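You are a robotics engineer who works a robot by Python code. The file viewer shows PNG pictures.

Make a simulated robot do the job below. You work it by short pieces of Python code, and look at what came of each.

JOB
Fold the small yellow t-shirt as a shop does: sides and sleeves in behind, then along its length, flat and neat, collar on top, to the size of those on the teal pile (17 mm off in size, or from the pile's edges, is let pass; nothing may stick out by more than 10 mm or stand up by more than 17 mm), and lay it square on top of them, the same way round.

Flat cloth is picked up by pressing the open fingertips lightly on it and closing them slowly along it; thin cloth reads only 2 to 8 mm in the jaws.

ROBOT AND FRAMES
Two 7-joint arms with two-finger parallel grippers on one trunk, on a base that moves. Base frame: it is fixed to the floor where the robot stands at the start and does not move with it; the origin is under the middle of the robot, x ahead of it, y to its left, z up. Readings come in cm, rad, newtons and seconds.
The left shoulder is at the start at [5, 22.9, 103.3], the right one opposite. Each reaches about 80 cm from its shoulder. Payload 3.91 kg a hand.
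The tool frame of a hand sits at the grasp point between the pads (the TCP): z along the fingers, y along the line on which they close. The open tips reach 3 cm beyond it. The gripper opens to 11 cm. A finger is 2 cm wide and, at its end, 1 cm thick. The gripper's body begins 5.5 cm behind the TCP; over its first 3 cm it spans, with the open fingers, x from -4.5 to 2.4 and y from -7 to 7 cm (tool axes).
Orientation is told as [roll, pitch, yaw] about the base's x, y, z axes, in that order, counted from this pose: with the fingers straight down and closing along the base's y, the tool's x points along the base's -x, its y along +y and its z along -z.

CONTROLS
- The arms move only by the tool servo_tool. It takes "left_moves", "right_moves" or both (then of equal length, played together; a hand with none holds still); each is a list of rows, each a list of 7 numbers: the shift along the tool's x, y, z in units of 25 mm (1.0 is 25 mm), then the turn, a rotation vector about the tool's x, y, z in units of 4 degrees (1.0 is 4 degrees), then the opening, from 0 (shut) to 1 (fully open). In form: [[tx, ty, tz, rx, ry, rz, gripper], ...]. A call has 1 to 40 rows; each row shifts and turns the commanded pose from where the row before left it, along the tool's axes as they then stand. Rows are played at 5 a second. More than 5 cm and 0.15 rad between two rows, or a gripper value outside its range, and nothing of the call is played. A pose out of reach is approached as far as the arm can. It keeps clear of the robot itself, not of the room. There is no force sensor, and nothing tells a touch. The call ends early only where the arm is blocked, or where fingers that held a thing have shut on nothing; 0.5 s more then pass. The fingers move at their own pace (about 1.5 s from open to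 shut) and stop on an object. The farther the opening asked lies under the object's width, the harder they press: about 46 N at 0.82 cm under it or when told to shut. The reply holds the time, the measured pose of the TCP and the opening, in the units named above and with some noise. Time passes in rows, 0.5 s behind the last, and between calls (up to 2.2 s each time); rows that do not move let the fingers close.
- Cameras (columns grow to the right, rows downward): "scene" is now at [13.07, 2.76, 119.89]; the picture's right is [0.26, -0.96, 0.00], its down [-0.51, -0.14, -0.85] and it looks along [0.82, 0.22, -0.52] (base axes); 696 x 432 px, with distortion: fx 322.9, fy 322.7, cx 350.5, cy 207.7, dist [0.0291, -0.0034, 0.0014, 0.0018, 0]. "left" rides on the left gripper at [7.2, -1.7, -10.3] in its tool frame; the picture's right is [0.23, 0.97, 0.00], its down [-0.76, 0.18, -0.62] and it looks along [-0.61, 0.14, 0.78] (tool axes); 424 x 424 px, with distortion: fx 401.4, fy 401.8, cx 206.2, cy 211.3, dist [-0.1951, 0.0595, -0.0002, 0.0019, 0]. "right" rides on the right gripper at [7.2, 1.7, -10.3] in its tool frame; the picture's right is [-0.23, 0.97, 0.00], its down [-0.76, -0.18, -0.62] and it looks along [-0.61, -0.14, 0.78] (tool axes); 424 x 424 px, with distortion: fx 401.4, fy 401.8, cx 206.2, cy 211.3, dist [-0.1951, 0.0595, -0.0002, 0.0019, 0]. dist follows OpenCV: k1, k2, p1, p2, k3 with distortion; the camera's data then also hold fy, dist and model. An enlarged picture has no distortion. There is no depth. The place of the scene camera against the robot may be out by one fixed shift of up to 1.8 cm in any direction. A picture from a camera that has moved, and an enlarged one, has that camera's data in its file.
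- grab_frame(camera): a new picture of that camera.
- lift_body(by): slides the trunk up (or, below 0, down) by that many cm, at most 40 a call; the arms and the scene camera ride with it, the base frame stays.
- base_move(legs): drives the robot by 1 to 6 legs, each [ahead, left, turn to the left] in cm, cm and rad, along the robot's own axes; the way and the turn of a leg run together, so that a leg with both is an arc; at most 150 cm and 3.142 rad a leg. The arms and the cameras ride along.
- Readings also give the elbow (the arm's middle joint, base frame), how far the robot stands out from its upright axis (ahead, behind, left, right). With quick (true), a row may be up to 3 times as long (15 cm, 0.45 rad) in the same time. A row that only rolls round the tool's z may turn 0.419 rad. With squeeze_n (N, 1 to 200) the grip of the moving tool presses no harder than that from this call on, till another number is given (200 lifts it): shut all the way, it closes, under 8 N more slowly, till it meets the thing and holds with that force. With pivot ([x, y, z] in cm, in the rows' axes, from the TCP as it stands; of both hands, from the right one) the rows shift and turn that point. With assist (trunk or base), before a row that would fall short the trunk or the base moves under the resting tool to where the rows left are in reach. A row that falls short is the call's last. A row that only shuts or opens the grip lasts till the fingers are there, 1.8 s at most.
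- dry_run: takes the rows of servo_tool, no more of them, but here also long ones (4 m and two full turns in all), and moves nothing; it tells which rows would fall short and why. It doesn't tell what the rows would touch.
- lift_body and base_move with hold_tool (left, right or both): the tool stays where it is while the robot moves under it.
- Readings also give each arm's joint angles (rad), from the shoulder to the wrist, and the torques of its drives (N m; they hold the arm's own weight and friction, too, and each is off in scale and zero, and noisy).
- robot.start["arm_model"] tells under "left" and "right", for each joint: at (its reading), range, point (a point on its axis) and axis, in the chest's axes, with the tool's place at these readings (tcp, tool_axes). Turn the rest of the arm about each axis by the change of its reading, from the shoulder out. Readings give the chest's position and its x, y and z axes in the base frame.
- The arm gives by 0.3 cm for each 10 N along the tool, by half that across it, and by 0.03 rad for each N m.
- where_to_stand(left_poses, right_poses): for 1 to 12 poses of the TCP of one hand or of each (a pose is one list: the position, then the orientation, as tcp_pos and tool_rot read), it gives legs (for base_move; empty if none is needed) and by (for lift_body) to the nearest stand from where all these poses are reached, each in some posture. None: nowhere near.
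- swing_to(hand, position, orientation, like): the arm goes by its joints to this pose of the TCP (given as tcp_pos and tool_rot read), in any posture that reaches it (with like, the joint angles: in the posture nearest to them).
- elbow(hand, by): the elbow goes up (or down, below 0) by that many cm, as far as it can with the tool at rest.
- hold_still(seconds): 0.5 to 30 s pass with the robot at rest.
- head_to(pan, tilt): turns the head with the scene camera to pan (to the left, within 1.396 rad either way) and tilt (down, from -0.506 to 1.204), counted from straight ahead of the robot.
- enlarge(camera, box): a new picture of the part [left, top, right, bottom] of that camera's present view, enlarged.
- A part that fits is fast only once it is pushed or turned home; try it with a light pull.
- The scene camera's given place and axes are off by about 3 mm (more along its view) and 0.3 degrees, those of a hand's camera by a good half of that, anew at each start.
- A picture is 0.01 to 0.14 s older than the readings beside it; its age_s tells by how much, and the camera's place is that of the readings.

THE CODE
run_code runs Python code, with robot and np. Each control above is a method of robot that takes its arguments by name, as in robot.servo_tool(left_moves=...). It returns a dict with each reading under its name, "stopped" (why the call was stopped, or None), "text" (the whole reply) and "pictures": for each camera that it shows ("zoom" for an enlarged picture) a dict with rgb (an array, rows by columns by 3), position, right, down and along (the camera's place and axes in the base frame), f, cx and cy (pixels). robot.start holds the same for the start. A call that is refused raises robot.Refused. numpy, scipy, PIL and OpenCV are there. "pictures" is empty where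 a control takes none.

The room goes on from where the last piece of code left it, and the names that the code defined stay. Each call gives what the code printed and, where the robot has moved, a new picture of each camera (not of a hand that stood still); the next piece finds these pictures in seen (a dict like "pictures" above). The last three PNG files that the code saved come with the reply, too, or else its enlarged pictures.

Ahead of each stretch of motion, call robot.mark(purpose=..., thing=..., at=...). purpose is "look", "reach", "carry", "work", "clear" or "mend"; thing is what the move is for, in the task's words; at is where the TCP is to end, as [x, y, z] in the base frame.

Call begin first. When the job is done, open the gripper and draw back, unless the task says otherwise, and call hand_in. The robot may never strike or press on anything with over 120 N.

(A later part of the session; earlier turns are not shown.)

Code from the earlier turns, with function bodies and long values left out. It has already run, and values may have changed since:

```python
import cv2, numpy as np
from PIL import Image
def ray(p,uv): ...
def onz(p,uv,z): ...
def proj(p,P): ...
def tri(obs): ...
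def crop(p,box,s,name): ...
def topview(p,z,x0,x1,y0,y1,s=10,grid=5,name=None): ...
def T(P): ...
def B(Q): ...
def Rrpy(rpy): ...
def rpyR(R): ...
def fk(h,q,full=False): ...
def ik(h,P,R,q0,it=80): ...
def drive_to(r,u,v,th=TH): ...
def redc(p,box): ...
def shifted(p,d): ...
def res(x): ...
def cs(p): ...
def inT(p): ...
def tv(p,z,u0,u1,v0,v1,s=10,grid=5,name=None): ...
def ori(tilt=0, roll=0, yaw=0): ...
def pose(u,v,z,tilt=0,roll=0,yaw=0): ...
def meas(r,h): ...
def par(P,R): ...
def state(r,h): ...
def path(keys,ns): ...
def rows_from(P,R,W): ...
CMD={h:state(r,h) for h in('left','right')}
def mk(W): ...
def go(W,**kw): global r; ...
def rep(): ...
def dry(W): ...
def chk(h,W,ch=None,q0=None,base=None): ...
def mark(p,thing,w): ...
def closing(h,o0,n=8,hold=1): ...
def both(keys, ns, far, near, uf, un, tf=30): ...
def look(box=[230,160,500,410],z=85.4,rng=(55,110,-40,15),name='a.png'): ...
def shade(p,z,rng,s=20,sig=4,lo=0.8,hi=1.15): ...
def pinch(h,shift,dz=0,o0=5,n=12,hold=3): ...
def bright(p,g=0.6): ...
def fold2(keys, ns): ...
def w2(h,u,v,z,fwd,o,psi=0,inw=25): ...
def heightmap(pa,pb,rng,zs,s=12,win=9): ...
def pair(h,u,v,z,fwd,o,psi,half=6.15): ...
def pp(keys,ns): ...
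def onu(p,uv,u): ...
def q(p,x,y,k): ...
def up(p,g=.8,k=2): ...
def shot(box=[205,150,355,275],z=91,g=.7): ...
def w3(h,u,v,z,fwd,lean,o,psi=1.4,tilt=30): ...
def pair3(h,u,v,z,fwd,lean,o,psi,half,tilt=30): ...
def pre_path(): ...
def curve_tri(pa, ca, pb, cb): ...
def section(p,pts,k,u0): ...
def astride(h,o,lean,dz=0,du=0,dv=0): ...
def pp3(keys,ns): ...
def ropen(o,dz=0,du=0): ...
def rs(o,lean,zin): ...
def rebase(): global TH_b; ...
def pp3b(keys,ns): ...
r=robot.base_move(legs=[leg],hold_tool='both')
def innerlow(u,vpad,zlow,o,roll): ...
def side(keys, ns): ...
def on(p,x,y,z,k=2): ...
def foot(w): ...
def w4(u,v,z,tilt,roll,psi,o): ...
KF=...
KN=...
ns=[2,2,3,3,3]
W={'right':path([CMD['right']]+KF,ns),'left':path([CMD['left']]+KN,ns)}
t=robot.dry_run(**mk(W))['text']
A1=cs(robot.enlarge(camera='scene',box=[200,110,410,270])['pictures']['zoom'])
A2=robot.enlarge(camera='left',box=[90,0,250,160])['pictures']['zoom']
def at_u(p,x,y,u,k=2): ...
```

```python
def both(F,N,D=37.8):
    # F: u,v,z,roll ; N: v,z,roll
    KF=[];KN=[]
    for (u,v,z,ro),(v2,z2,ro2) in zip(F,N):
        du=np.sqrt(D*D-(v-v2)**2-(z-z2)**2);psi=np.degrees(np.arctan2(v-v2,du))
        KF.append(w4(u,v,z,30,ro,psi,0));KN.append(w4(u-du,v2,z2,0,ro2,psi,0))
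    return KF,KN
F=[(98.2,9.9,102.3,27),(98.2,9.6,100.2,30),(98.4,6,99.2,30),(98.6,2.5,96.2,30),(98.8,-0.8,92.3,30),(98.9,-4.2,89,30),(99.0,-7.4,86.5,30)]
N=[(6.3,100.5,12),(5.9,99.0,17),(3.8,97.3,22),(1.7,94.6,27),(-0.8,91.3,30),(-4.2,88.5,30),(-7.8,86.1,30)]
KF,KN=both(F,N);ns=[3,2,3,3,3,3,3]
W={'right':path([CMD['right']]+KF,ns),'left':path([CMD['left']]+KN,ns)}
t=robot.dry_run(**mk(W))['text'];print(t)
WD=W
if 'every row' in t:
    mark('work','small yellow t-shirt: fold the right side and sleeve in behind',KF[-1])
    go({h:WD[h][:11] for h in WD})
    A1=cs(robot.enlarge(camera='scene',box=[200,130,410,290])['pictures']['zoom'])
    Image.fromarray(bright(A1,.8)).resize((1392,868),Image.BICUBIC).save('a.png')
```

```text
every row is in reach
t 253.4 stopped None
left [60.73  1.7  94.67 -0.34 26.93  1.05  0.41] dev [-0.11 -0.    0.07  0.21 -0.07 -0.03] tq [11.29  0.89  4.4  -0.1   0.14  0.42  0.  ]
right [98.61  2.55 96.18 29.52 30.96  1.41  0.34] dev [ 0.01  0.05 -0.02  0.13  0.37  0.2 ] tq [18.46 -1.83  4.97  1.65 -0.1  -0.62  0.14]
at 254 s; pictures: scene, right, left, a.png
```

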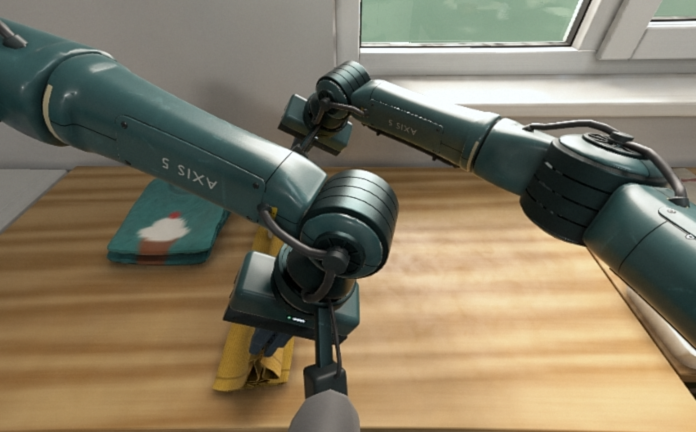

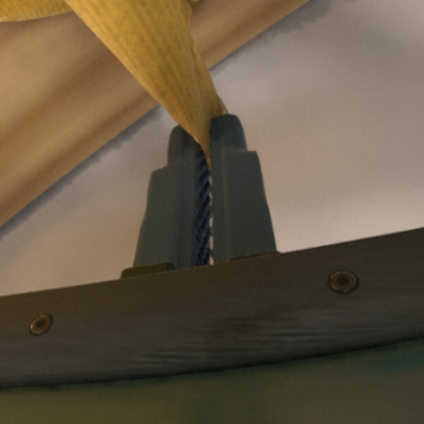

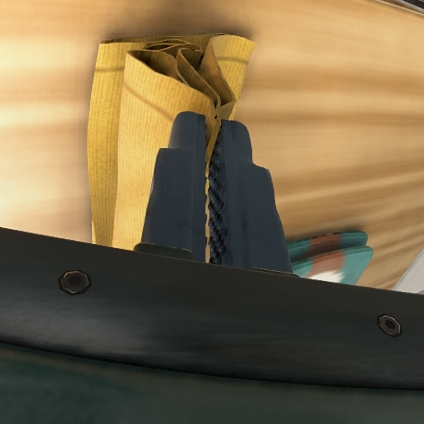

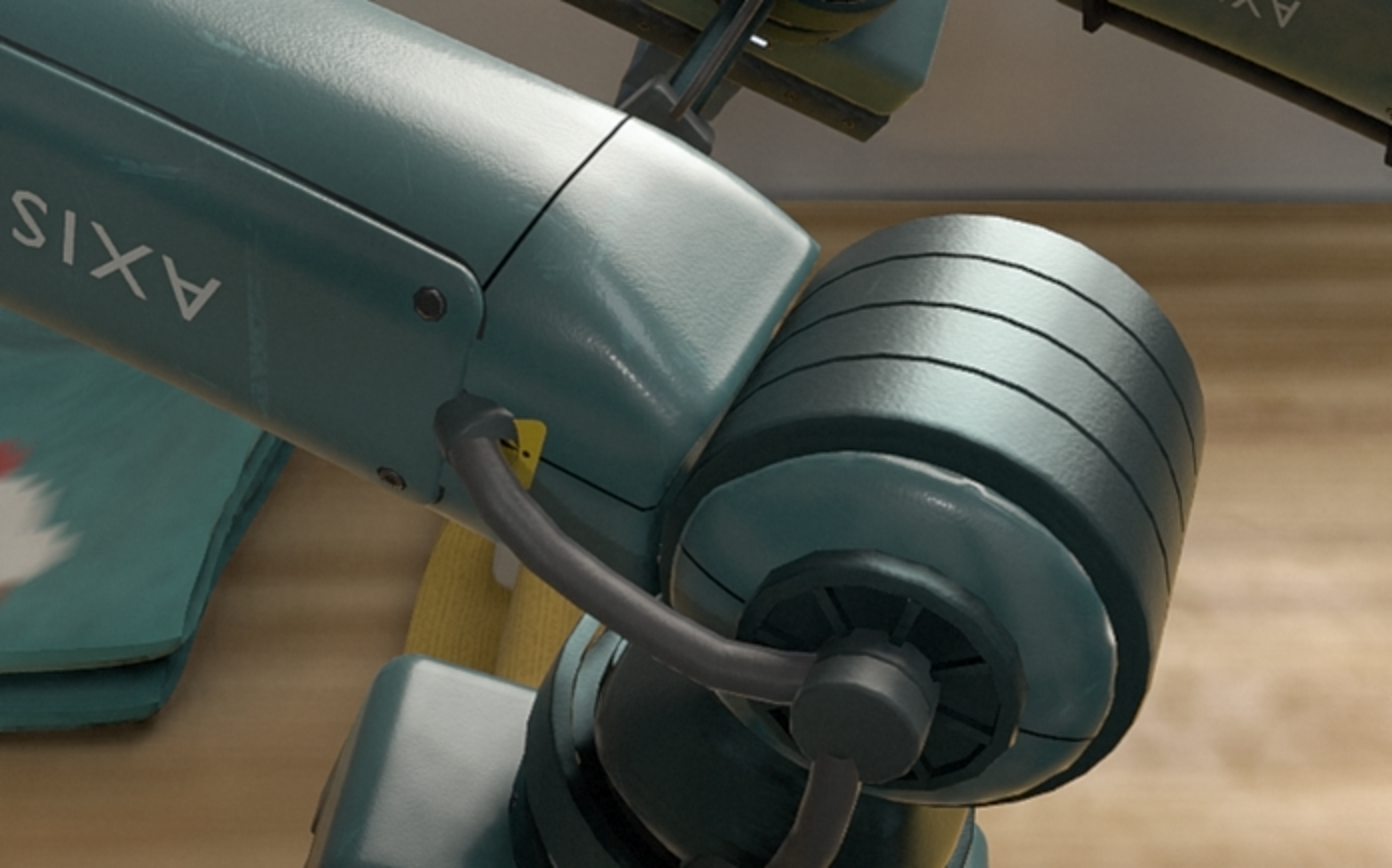

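```python
go({h:WD[h][11:] for h in WD})
Z=look([215,160,485,410],85.8,(55,110,-25,20))
```

```text
t 256.3 stopped None
left [61.08 -7.86 86.17 -0.09 30.02  0.61  0.41] dev [-0.12 -0.06  0.07  0.21  0.03  0.09] tq [10.71 -0.35  4.34  0.02  0.08  0.43  0.06]
right [99.   -7.36 86.54 29.85 30.34  0.82  0.34] dev [0.   0.04 0.04 0.16 0.04 0.22] tq [16.95 -0.76  4.82  2.73 -0.13 -0.53  0.16]
at 256 s; pictures: scene, right, left, a.png, z.png
```

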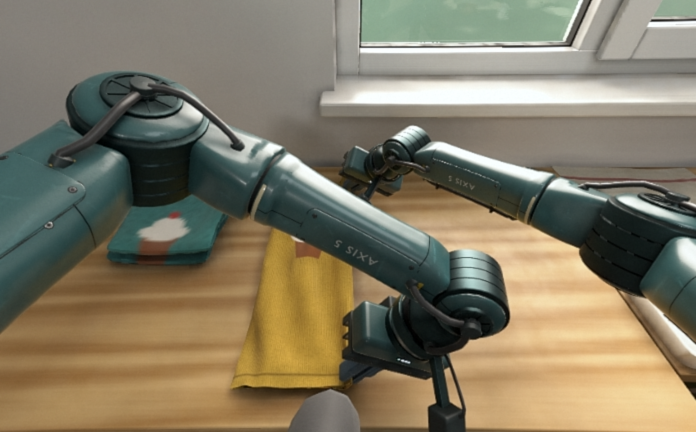

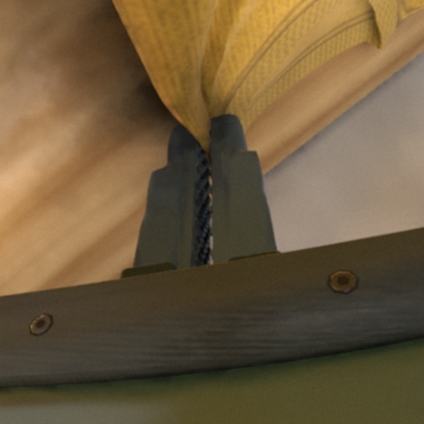

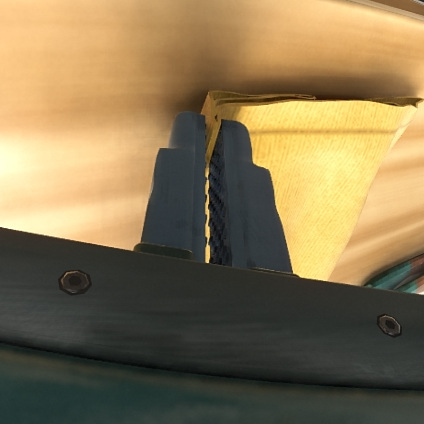

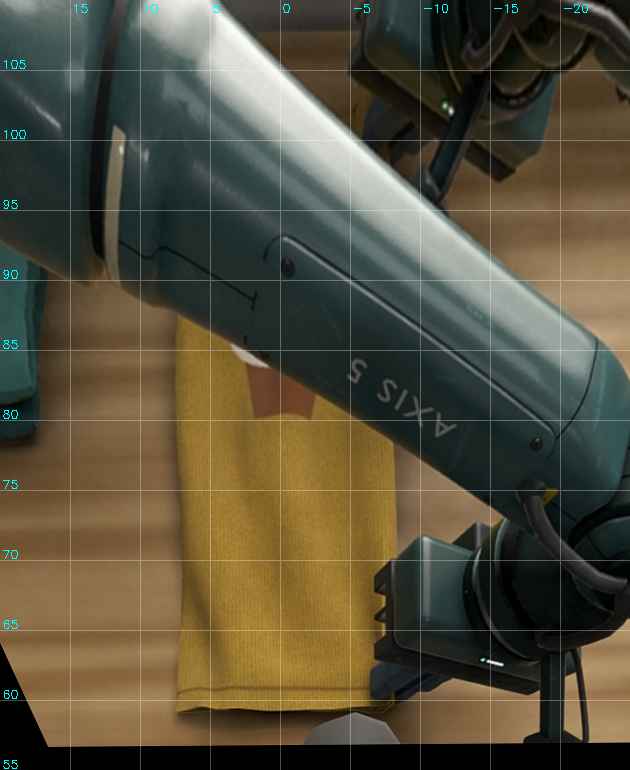

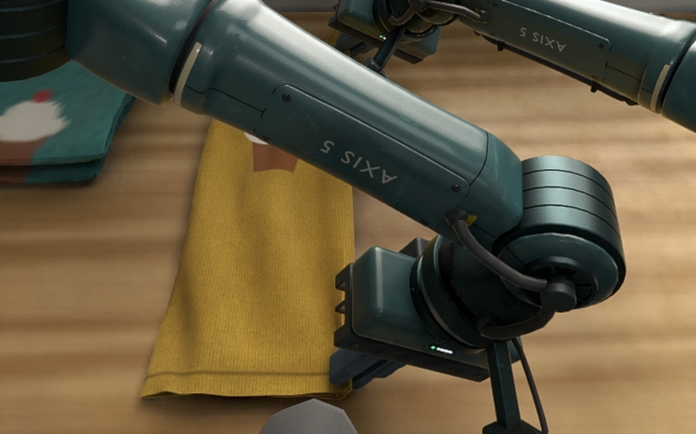

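```python
print([k for k in r.keys()])
print({k:r[k] for k in r if 'elbow' in k or 'chest' in k})
Image.fromarray(up(seen['right'])).save('r.png');Image.fromarray(up(seen['left'])).save('l.png')
a=tv(seen['right'],86.2,85,110,-15,15,25,2.5);b=tv(seen['left'],85.8,55,95,-15,15,25,2.5)
Image.fromarray(np.vstack([a,b])).save('a.png')
```

```text
['stopped', 'text', 'clock', 'left_tcp_pos', 'left_tool_rot', 'left_opening', 'left_joint angles', 'left_joint torques', 'left_elbow', 'right_tcp_pos', 'right_tool_rot', 'right_opening', 'right_joint angles', 'right_joint torques', 'right_elbow', "left joints allow a turn about the tool's z of", "right joints allow a turn about the tool's z of", 'trunk travel left (down, up)', 'robot x, y, heading', 'stands out', 'chest position', 'chest axes', 'head pan, tilt', 'pictures']
{'left_elbow': [65.32, 17.1, 117.1], 'right_elbow': [69.88, -27.41, 106.87], 'chest position': [32.6, -3.37, 117.31], 'chest axes': [[0.9905, 0.1375, 0.0], [-0.1375, 0.9905, -0.0001], [0.0, 0.0001, 1.0]]}
at 256 s; pictures: r.png, l.png, a.png
```

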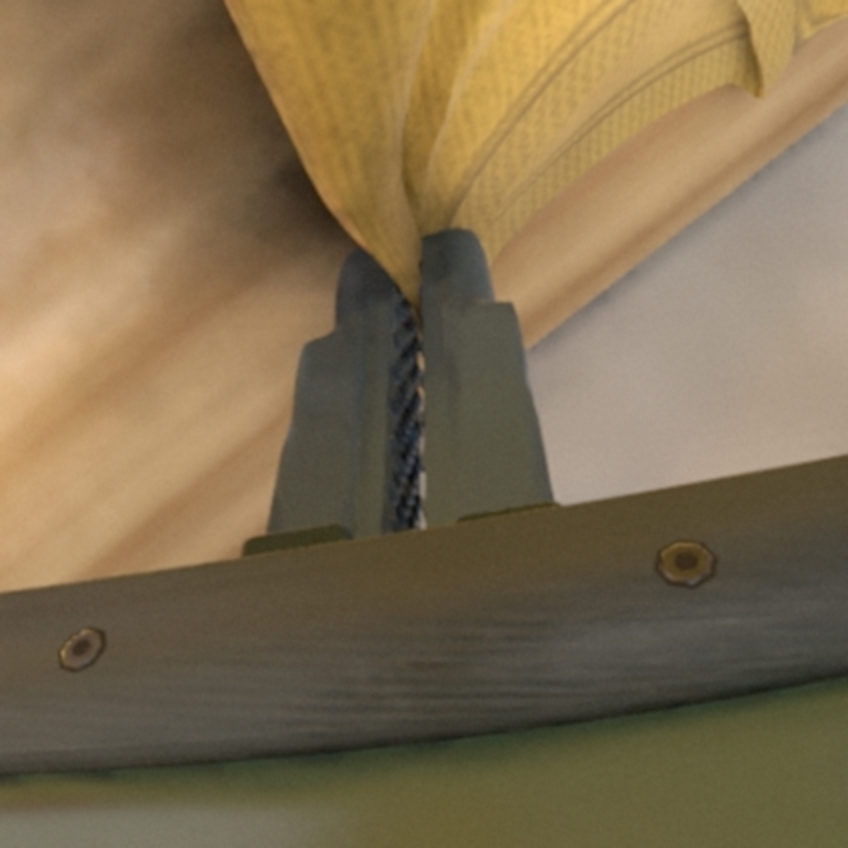

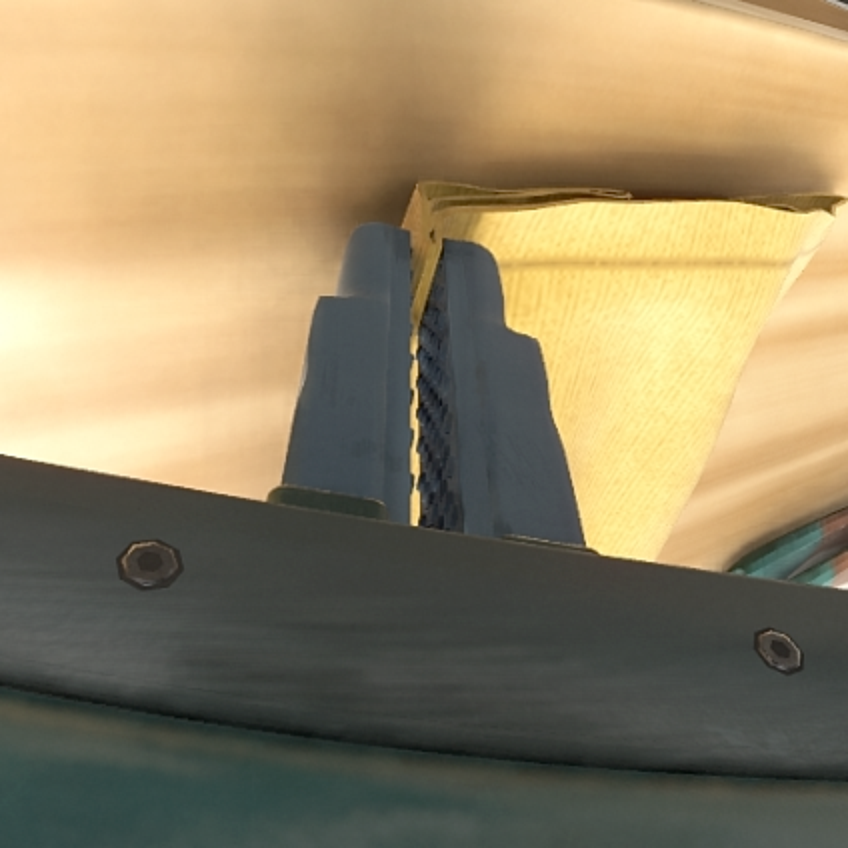

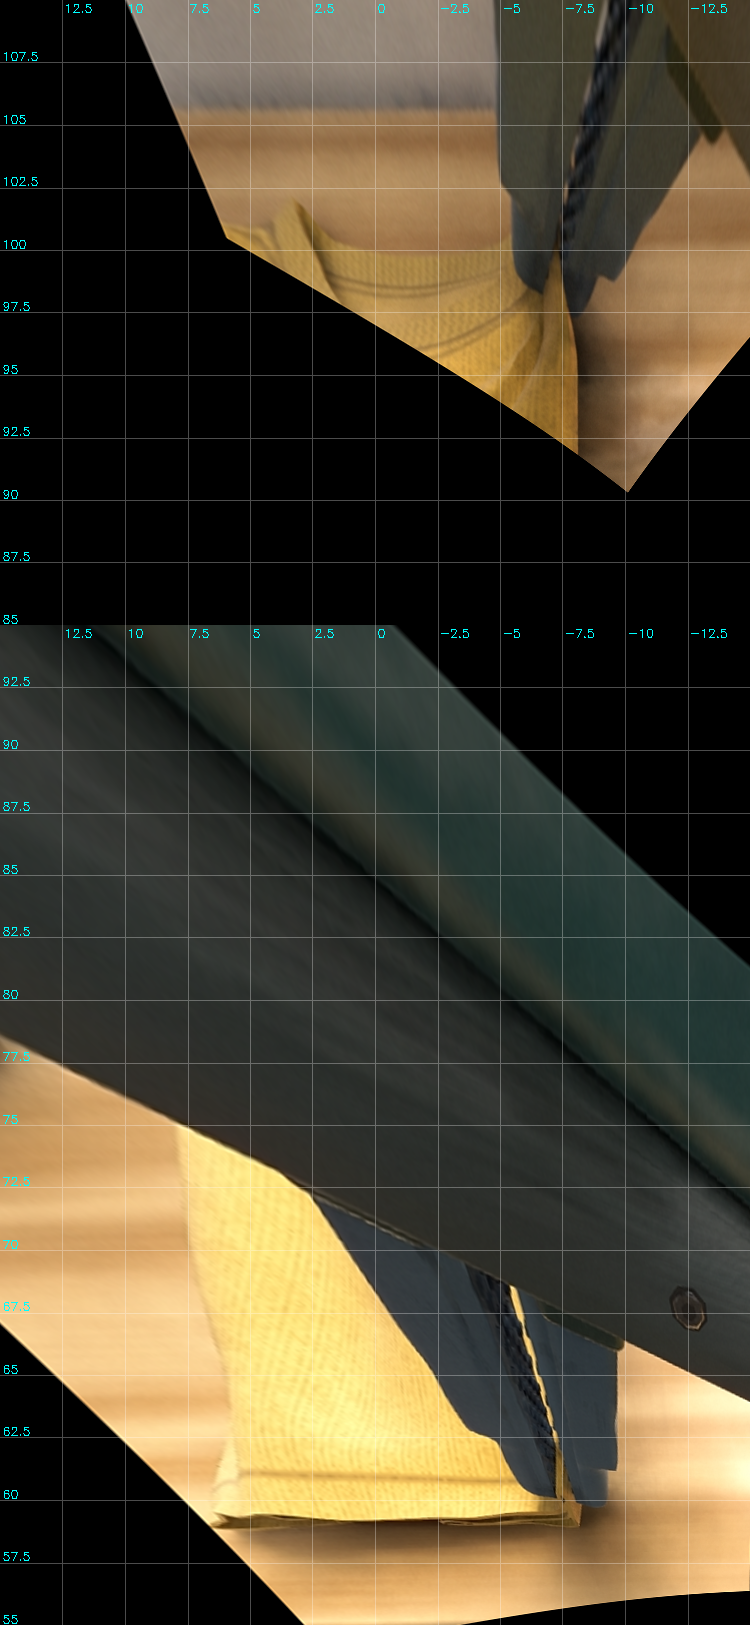

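```python
mark('look','small yellow t-shirt: shoulder width',CMD['left'])
r=robot.elbow(hand='left',by=10);rep();print(r['left_elbow'],r['text'][:300])
Z=look([215,160,485,410],85.8,(55,110,-25,20))
```

```text
t 257.9 stopped None
left [61.2  -7.85 86.18 -0.33 29.68  0.34  0.41] dev [-0.   -0.05  0.08 -0.02 -0.32 -0.18] tq [10.2   3.69  2.76 -1.43  0.13  0.67  0.02]
right [98.99 -7.34 86.51 29.85 30.34  0.82  0.34] dev [-0.01  0.06  0.01  0.16  0.04  0.22] tq [17.83 -0.55  4.99  2.85 -0.05 -0.54  0.14]
[62.09, 10.1, 127.31] clock: 257.9
left_tcp_pos: [61.92, -1.01, 88.79]
left_tool_rot: [0.518, 0.002, 0.143]
left_opening: 0.41
left_joint angles: [1.984, -0.403, -2.276, 1.688, -1.033, 1.236, -1.45]
left_joint torques: [10.2, 3.69, 2.76, -1.43, 0.13, 0.67, 0.02]
left_elbow: [62.09, 10.1, 127.31]
right_tcp_pos: [97.77, 4.
at 258 s; pictures: scene, a.png, z.png
```

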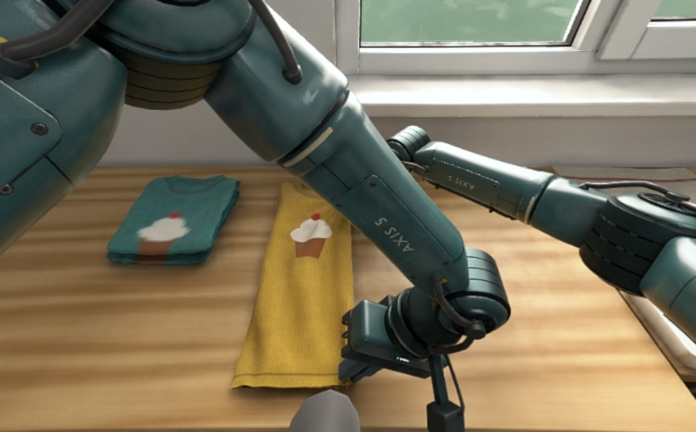

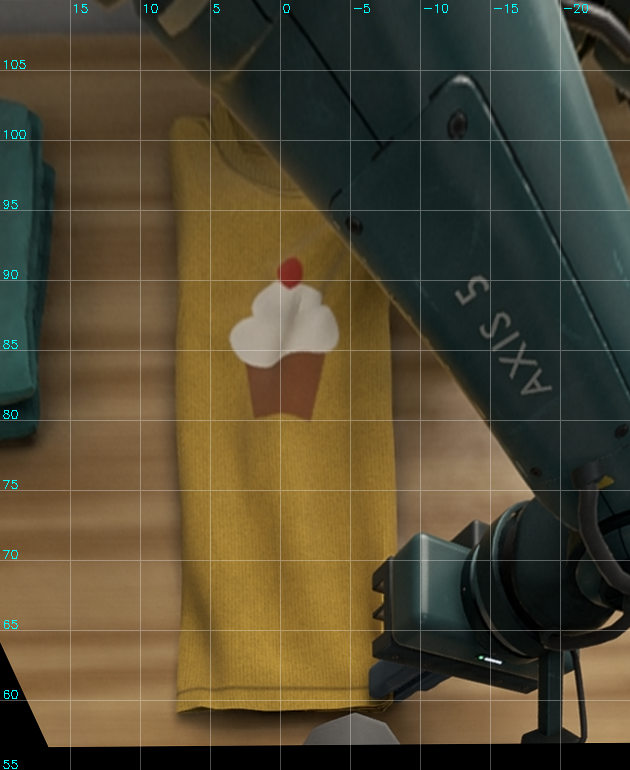

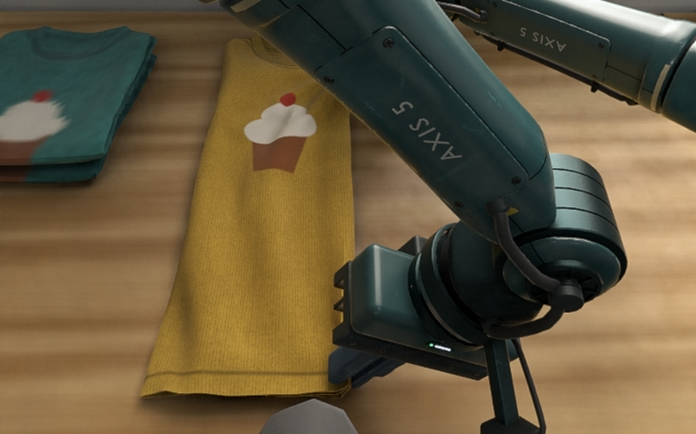

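```python
KF,KN=both([(98.7,-10.3,86.5,30)],[(-9.5,86.1,30)],D=38.0)
W={'right':path([CMD['right']]+KF,[5]),'left':path([CMD['left']]+KN,[5])}
t=robot.dry_run(**mk(W))['text'];print(t)
if 'every row' in t:
    mark('work','small yellow t-shirt: set the folded width',KF[-1])
    go(W)
    Z=look([215,160,485,410],85.8,(55,110,-25,20))
```

```text
every row is in reach
t 259.2 stopped None
left [60.69 -9.57 86.22  0.43 29.79 -1.21  0.41] dev [-0.03 -0.07  0.12 -0.18 -0.2  -0.16] tq [10.77  1.81  3.02 -1.72  0.24  0.42  0.01]
right [ 98.7  -10.21  86.55  30.65  29.26  -1.24   0.34] dev [-0.    0.09  0.05  0.05 -0.13 -0.03] tq [16.67 -0.08  5.04  2.47 -0.14 -0.56  0.16]
at 259 s; pictures: scene, right, left, a.png, z.png
```

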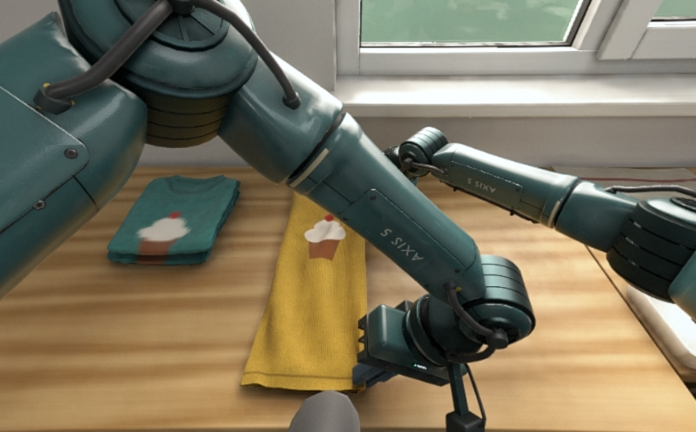

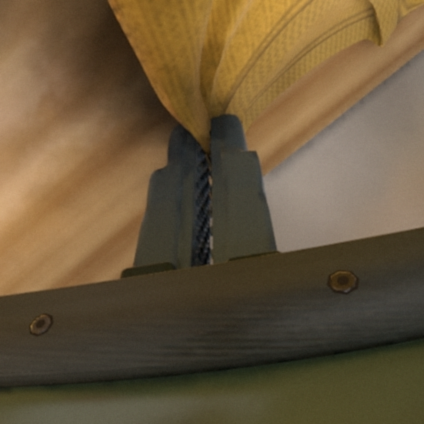

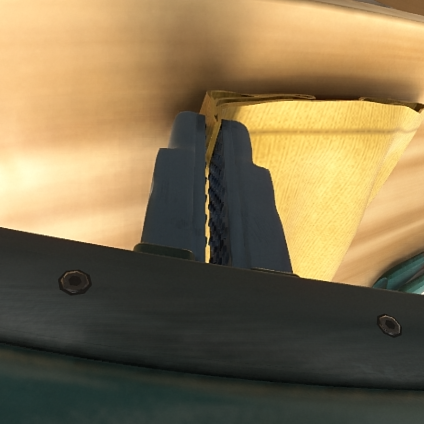

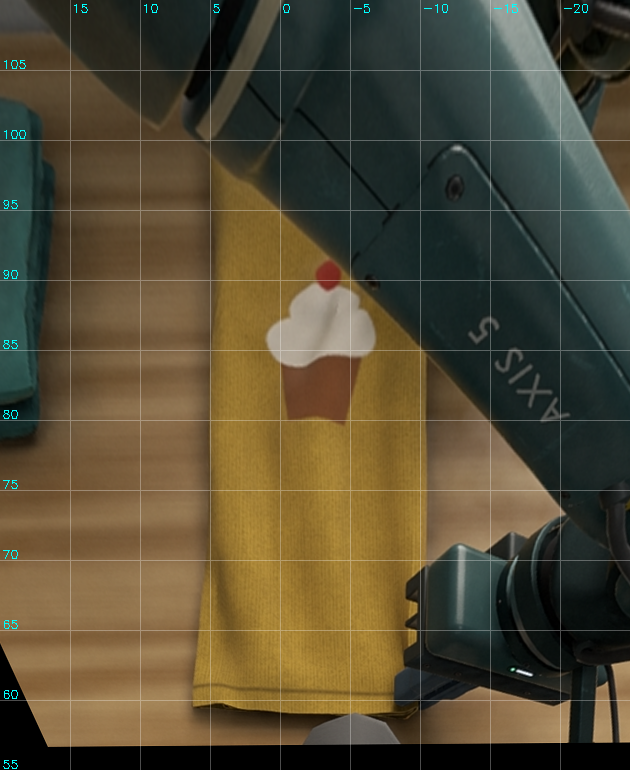

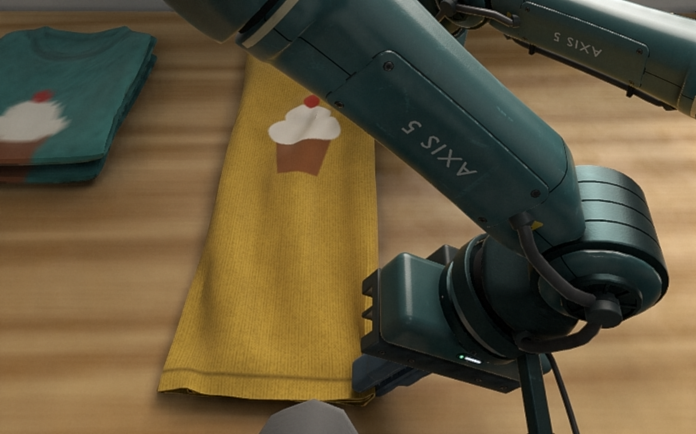

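```python
L=np.array(CMD['left']);R=np.array(CMD['right'])
oL=L+[0,0,0.35,0,0,0,2.2];oR=R+[0,0,0.35,0,0,0,2.2]
WL=np.vstack([oL,oL,oL,path([oL,[60.6,-11.2,89.6,0,24,0,2.6],[62,-9,96,0,12,8,3.5],[68,2,101,0,-4,34,5],[74,14,101,0,-18,60,6]],[3,3,5,5])])
WR=np.vstack([oR,oR,oR,path([oR,[97.8,-12.1,89.9,30,25,-2,2.6],[94,-16,95.5,24,24,-12,3.5],[87,-21,98.5,12,24,-38,5],[81,-23,99,0,24,-64,6]],[3,3,5,5])])
W={'left':WL,'right':WR}
t=robot.dry_run(**mk(W))['text'];print(t)
if 'every row' in t:
    mark('clear','small yellow t-shirt',WL[-1])
    go(W)
    Z=look([215,160,485,410],86,(55,110,-25,20))
```

```text
every row is in reach
t 264.3 stopped None
left [ 73.95  13.99 101.01  -0.13 -18.25  60.09   5.92] dev [-0.05 -0.01  0.01 -0.13 -0.25  0.09] tq [10.72 -3.22  4.83 -0.9   0.2  -0.07  0.08]
right [ 81.02 -23.01  99.02  -0.03  24.07 -63.83   6.09] dev [ 0.02 -0.01  0.02 -0.03  0.07  0.17] tq [13.96 -0.04  5.93  0.82  0.24 -0.27  0.03]
at 264 s; pictures: scene, right, left, a.png, z.png
```

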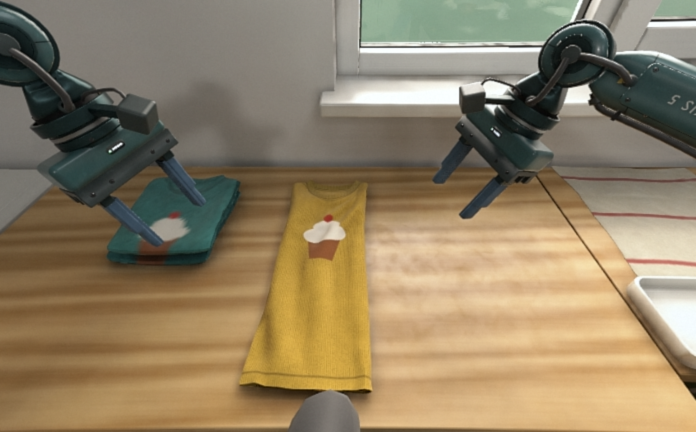

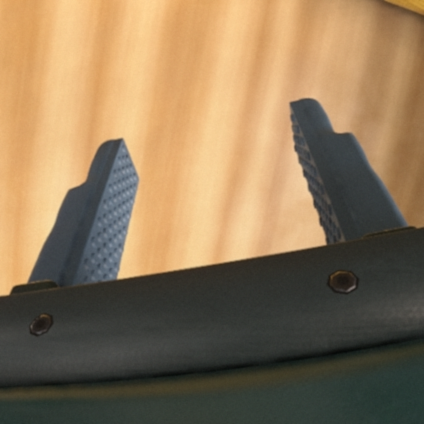

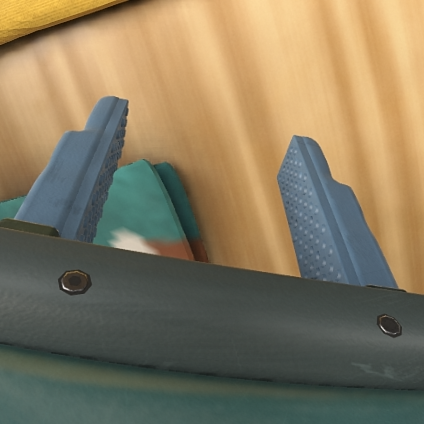

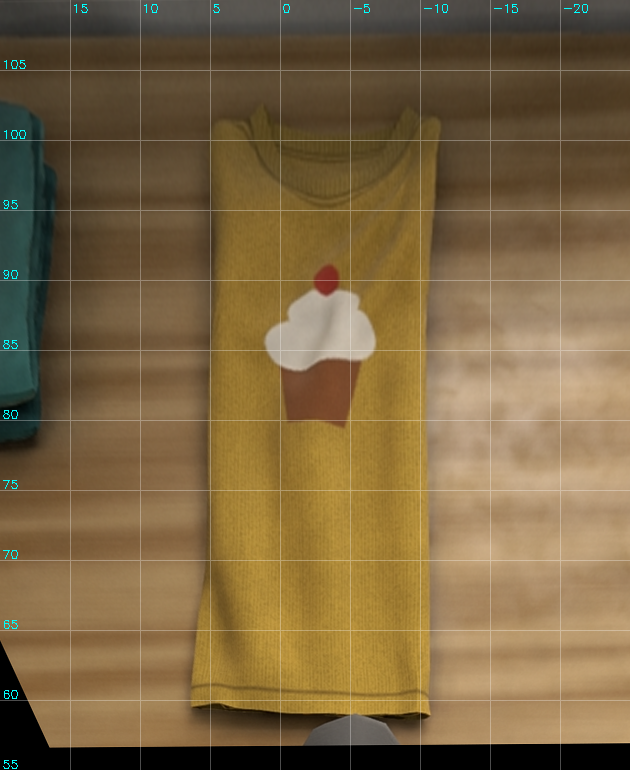

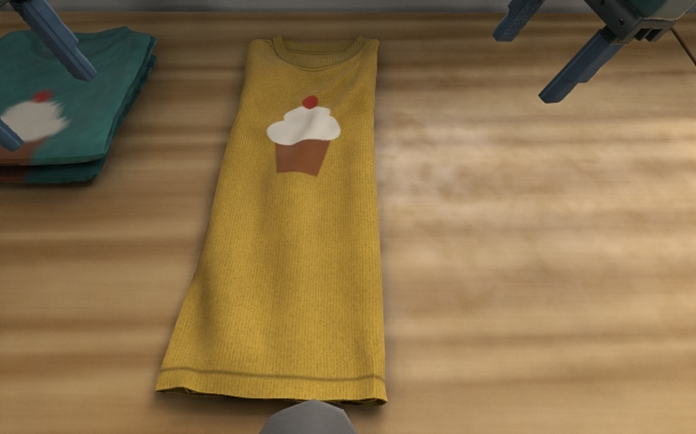

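```python
E0=cs(robot.enlarge(camera='scene',box=[245,170,405,270])['pictures']['zoom'])
E0b=cs(robot.enlarge(camera='scene',box=[215,270,425,402])['pictures']['zoom'])
leg=drive_to(r,31.5,12.8);print(leg)
mark('reach','small yellow t-shirt: middle of the folded strip',pair('left',80,-2.8,86,0,6,0,5.5))
r=robot.base_move(legs=[leg],hold_tool='both');rep();rebase()
c=robot.grab_frame(camera='scene')['pictures']['scene'];Image.fromarray(c['rgb']).resize((1392,864),Image.BICUBIC).save('s.png')
Image.fromarray(bright(E0,.8)).resize((1392,868),Image.BICUBIC).save('a.png')
```

```text
[-0.45506284311546363, 20.27201997093302, -0.0020000000000000018]
t 268.8 stopped None
left [ 73.95  14.16 101.03  -0.06 -18.18  59.96   5.92] dev [-0.05  0.16  0.03 -0.06 -0.18 -0.04] tq [12.41 -0.39  4.93 -1.49  0.08 -0.26  0.07]
right [ 81.13 -22.82  99.03   0.12  24.09 -63.77   6.09] dev [0.13 0.18 0.03 0.12 0.09 0.23] tq [12.13  1.76  5.59  1.14  0.31 -0.06  0.07]
base [31.01 12.46] 0.134
at 269 s; pictures: scene, s.png, a.png
```

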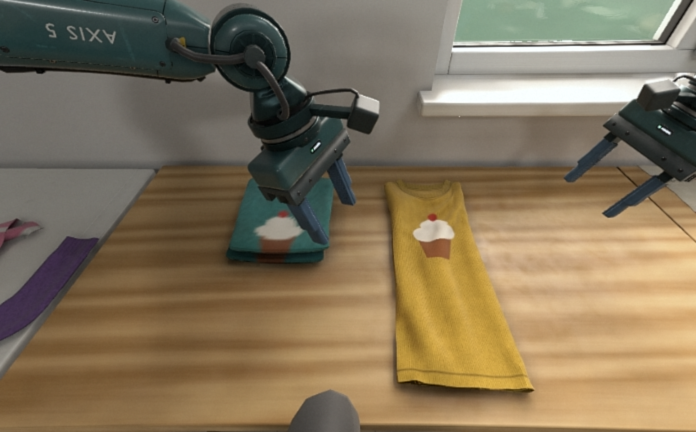

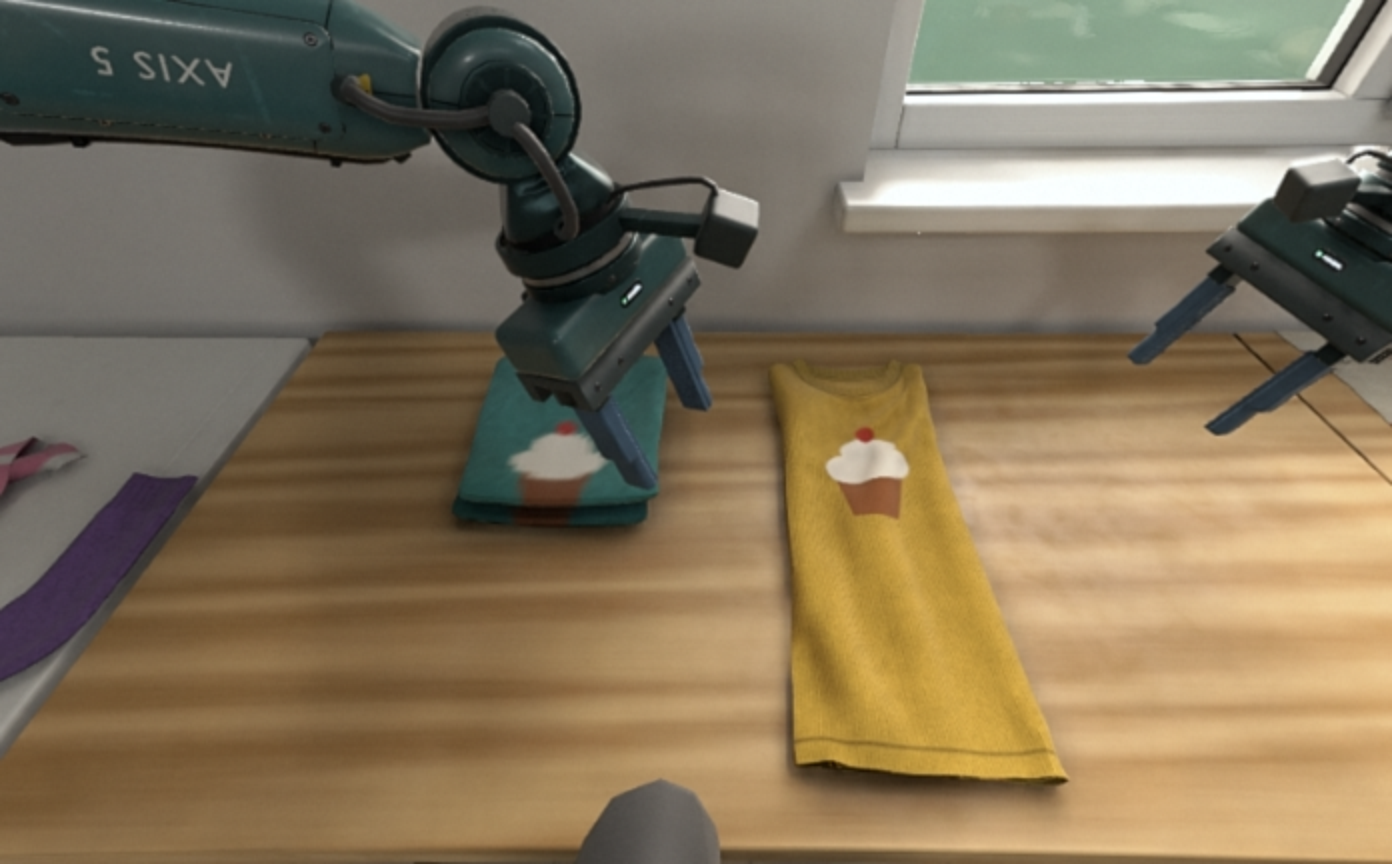

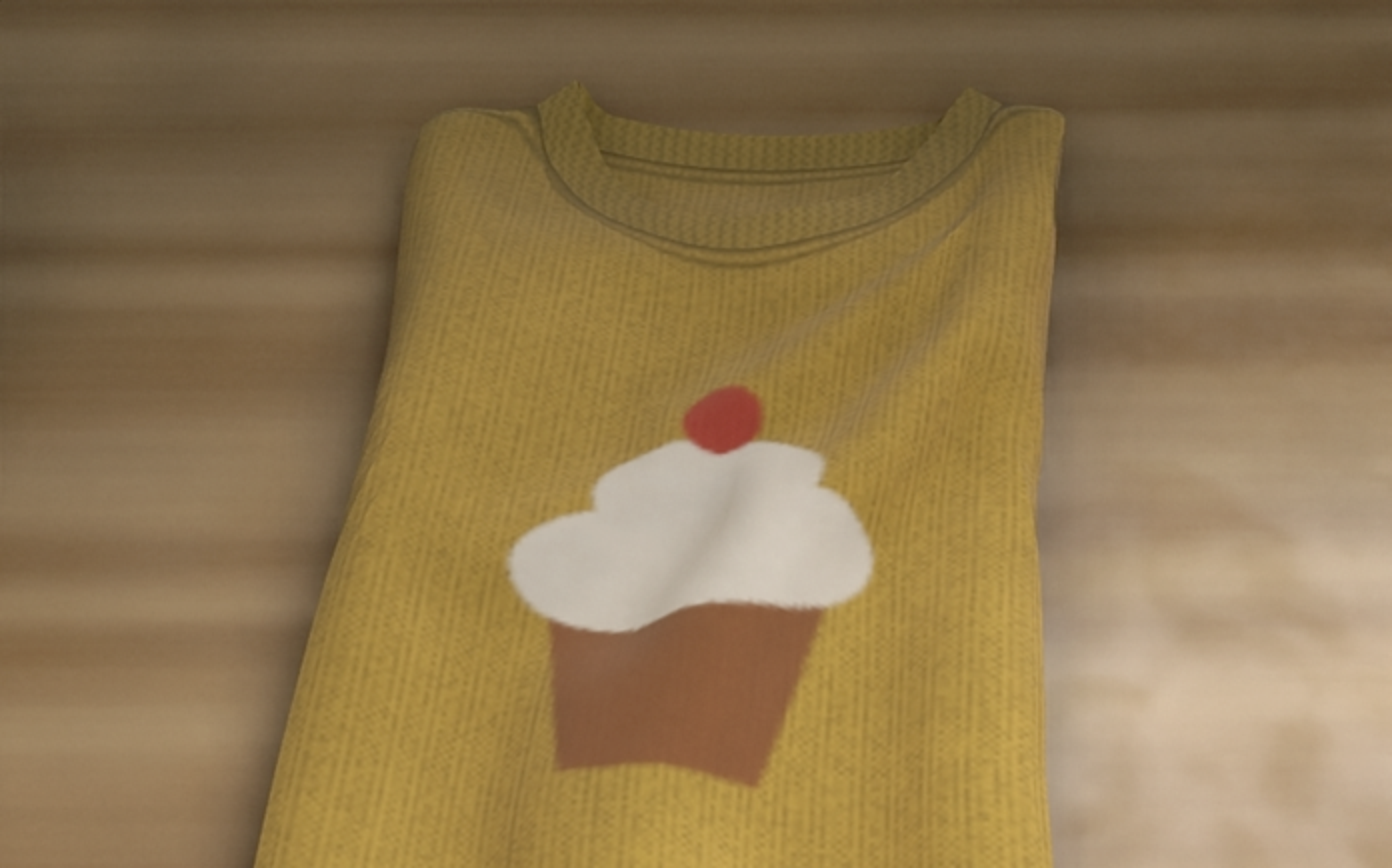

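```python
E1=cs(robot.enlarge(camera='scene',box=[350,170,510,270])['pictures']['zoom'])
E1b=cs(robot.enlarge(camera='scene',box=[360,270,570,402])['pictures']['zoom'])
Image.fromarray(bright(E1,.8)).resize((1392,868),Image.BICUBIC).save('a.png')
np.set_printoptions(linewidth=220,precision=1,suppress=True)
zs=np.arange(84.6,89,.1)
Hm,cf=heightmap(E0,E1,(76,106,-14,8),zs,12,6)
print('v',np.arange(7.5,-14,-1))
for i in range(6,360,18): print('%.1f'%(106-i/12),np.where(cf>.35,Hm-84.95,0)[i,6::12])
Hb,cb=heightmap(E0b,E1b,(56,76,-14,8),zs,12,6)
for i in range(6,240,24): print('%.1f'%(76-i/12),np.where(cb>.35,Hb-84.95,0)[i,6::12])
np.set_printoptions(precision=2)
im=np.vstack([Hm,Hb]);im=cv2.applyColorMap(np.clip((im-84.95)/3.5*255,0,255).astype(np.uint8),cv2.COLORMAP_JET)[...,::-1]
t0=np.vstack([tv(E0,86.2,76,106,-14,8,12,2),tv(E0b,86.2,56,76,-14,8,12,2)]);t1=np.vstack([tv(E1,86.2,76,106,-14,8,12,2),tv(E1b,86.2,56,76,-14,8,12,2)])
a=np.hstack([t0,t1,im]);Image.fromarray(a).resize((a.shape[1]*3//2,a.shape[0]*3//2),Image.BICUBIC).save('b.png')
```

```text
v [  7.5   6.5   5.5   4.5   3.5   2.5   1.5   0.5  -0.5  -1.5  -2.5  -3.5  -4.5  -5.5  -6.5  -7.5  -8.5  -9.5 -10.5 -11.5 -12.5 -13.5]
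105.5 [3.  3.  3.  3.  3.  3.  3.  3.  3.  3.1 3.1 3.1 3.1 3.1 3.1 3.1 3.1 3.1 3.1 3.1 3.2 3.2]
104.0 [ 4.   4.   4.   4.   4.   4.   4.   4.   4.   4.   4.   1.   1.   0.9  1.   1.   1.   4.   1.1  1.1  1.1 -0.4]
102.5 [1.9 1.9 1.7 0.8 0.8 0.7 0.8 0.2 0.2 0.2 0.2 2.1 0.3 0.2 0.2 2.1 1.  1.  2.3 2.3 0.9 0.3]
101.0 [2.9 3.  1.3 1.4 0.9 0.7 0.7 3.3 0.2 0.2 0.2 0.2 0.2 0.2 0.2 1.  1.  1.2 1.6 1.7 1.7 1.6]
99.5 [3.9 0.5 0.5 4.  4.  0.8 0.7 0.7 0.3 0.3 0.3 0.3 0.3 0.3 0.4 1.1 1.2 1.3 1.8 1.8 1.8 2.5]
98.0 [-0.4  0.5  0.6  0.6  1.7  0.   0.9  0.9  0.9  3.1  1.   1.6  1.6  0.9  0.   1.4  1.5  1.5  2.   1.9  3.8  4. ]
96.5 [0.2 0.7 0.7 0.7 2.  0.5 0.  1.2 1.3 1.3 1.4 0.8 1.7 1.7 1.7 1.7 1.7 1.7 2.  2.  2.  0. ]
95.0 [1.5 0.5 0.7 0.7 2.2 0.6 0.  0.  1.6 1.5 1.5 1.6 1.8 1.9 1.9 1.9 2.2 2.2 1.7 1.6 1.7 2.4]
93.5 [2.8 1.7 0.7 0.8 0.7 2.4 0.  0.  1.6 1.4 1.4 1.5 1.7 1.8 1.8 2.2 2.2 2.4 1.4 1.4 1.9 3.9]
92.0 [3.3 3.  0.9 0.9 2.5 2.5 0.  0.  1.5 1.4 1.3 1.4 1.5 2.2 2.2 2.  2.6 0.  1.4 1.3 3.5 3.5]
90.5 [ 4.   0.4  1.1  1.2  2.5  2.4  0.   0.   1.4  1.4  1.4  1.9  2.1  0.   1.9  0.   2.6  0.   1.4  1.4  0.  -0.3]
89.0 [1.5 1.  1.2 1.3 2.4 2.4 0.  1.5 1.4 1.5 1.7 1.7 1.7 1.8 1.9 2.6 0.  1.6 0.  0.1 0.  0.6]
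87.5 [-0.4  0.7  1.1  1.2  2.4  0.   1.7  1.6  1.7  1.6  1.7  1.7  1.9  2.4  2.5  2.5  1.4  1.5  1.5  1.   0.1  0. ]
86.0 [-0.4  1.3  1.3  1.3  2.3  0.   1.8  1.8  1.8  1.7  1.5  2.   2.5  2.4  2.2  1.4  1.4  1.5  1.4  0.2  0.   0. ]
84.5 [0.3 1.  1.3 1.4 2.2 1.9 1.7 1.6 1.2 1.5 2.1 2.2 1.9 1.5 1.3 1.3 1.6 1.6 0.  0.3 0.  0.1]
83.0 [2.  2.1 1.2 1.3 2.1 0.  1.3 1.2 1.2 1.6 2.1 2.4 2.3 1.5 1.2 1.2 1.7 1.6 1.  0.6 0.  0. ]
81.5 [3.7 1.1 1.1 1.2 2.  0.  1.1 1.1 1.4 2.  2.1 2.7 1.4 1.3 1.1 1.1 1.7 1.6 1.  0.2 0.1 0. ]
80.0 [2.3 1.  1.1 1.2 1.8 0.  1.1 1.  1.7 1.6 2.1 1.6 1.3 1.1 1.  1.1 1.6 1.6 1.  0.3 0.3 0.4]
78.5 [3.8 1.1 1.  1.2 1.8 0.  2.6 0.  1.8 2.  2.1 2.1 1.6 0.  0.  0.  1.6 1.6 0.  3.4 0.  2.9]
77.0 [0.  0.  0.  0.  0.  0.  4.  0.  0.  3.7 3.7 0.  0.  3.  0.  0.  0.  0.  0.  0.  0.  0. ]
75.5 [-0.4  0.9  0.9  0.7  1.7  3.2  1.1  1.1  1.7  1.9  2.   0.2  3.3  0.9  0.9  3.2  1.5  1.5  0.   2.8  0.1 -0.2]
73.5 [0.2 0.6 0.6 0.7 1.8 1.7 0.  1.2 0.  1.7 1.9 0.1 2.4 0.9 0.9 1.  1.5 1.5 0.8 0.8 0.1 0. ]
71.5 [3.8 0.6 0.3 0.3 2.  1.9 1.3 1.2 1.2 1.5 1.8 1.8 0.  0.9 0.9 1.  1.4 1.5 0.8 0.8 0.1 0. ]
69.5 [0.  0.1 0.1 0.5 0.5 2.2 0.4 1.1 1.2 1.4 1.8 1.8 0.  1.  0.9 1.  1.4 1.4 0.  2.2 0.2 0. ]
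67.5 [0.3 0.4 0.4 0.9 0.5 2.3 0.5 2.7 1.2 1.2 0.  1.8 1.1 1.  0.9 1.  1.3 1.4 0.8 0.8 0.1 0.1]
65.5 [0.8 0.9 0.9 1.  1.6 2.3 2.3 0.  2.8 1.3 0.  1.7 0.  1.  0.9 0.9 1.1 1.3 1.  1.  0.1 0.1]
63.5 [1.  1.  1.  1.1 2.6 2.3 2.4 0.  0.  1.4 1.6 1.6 0.  1.  0.9 0.9 1.  1.5 1.  1.1 0.7 0.1]
61.5 [ 1.1  1.1  1.2  1.4  0.9  0.5  0.5  0.5  0.3  1.6  1.6 -0.2 -0.2 -0.4  1.   1.   1.   1.6  1.6  1.3  0.1  0.1]
59.5 [ 0.8  1.2  1.6  1.9  1.9  1.4  0.9  1.2  1.1  0.5 -0.2  1.5  0.8  2.3  2.7  1.2  1.4  1.6  1.2  1.2  3.6  3.2]
57.5 [0.  0.  0.  0.  0.  0.  0.  0.  3.8 4.  4.  4.  0.  0.  0.  0.  4.  0.  0.  0.  0.  0. ]
at 269 s; pictures: a.png, b.png
```

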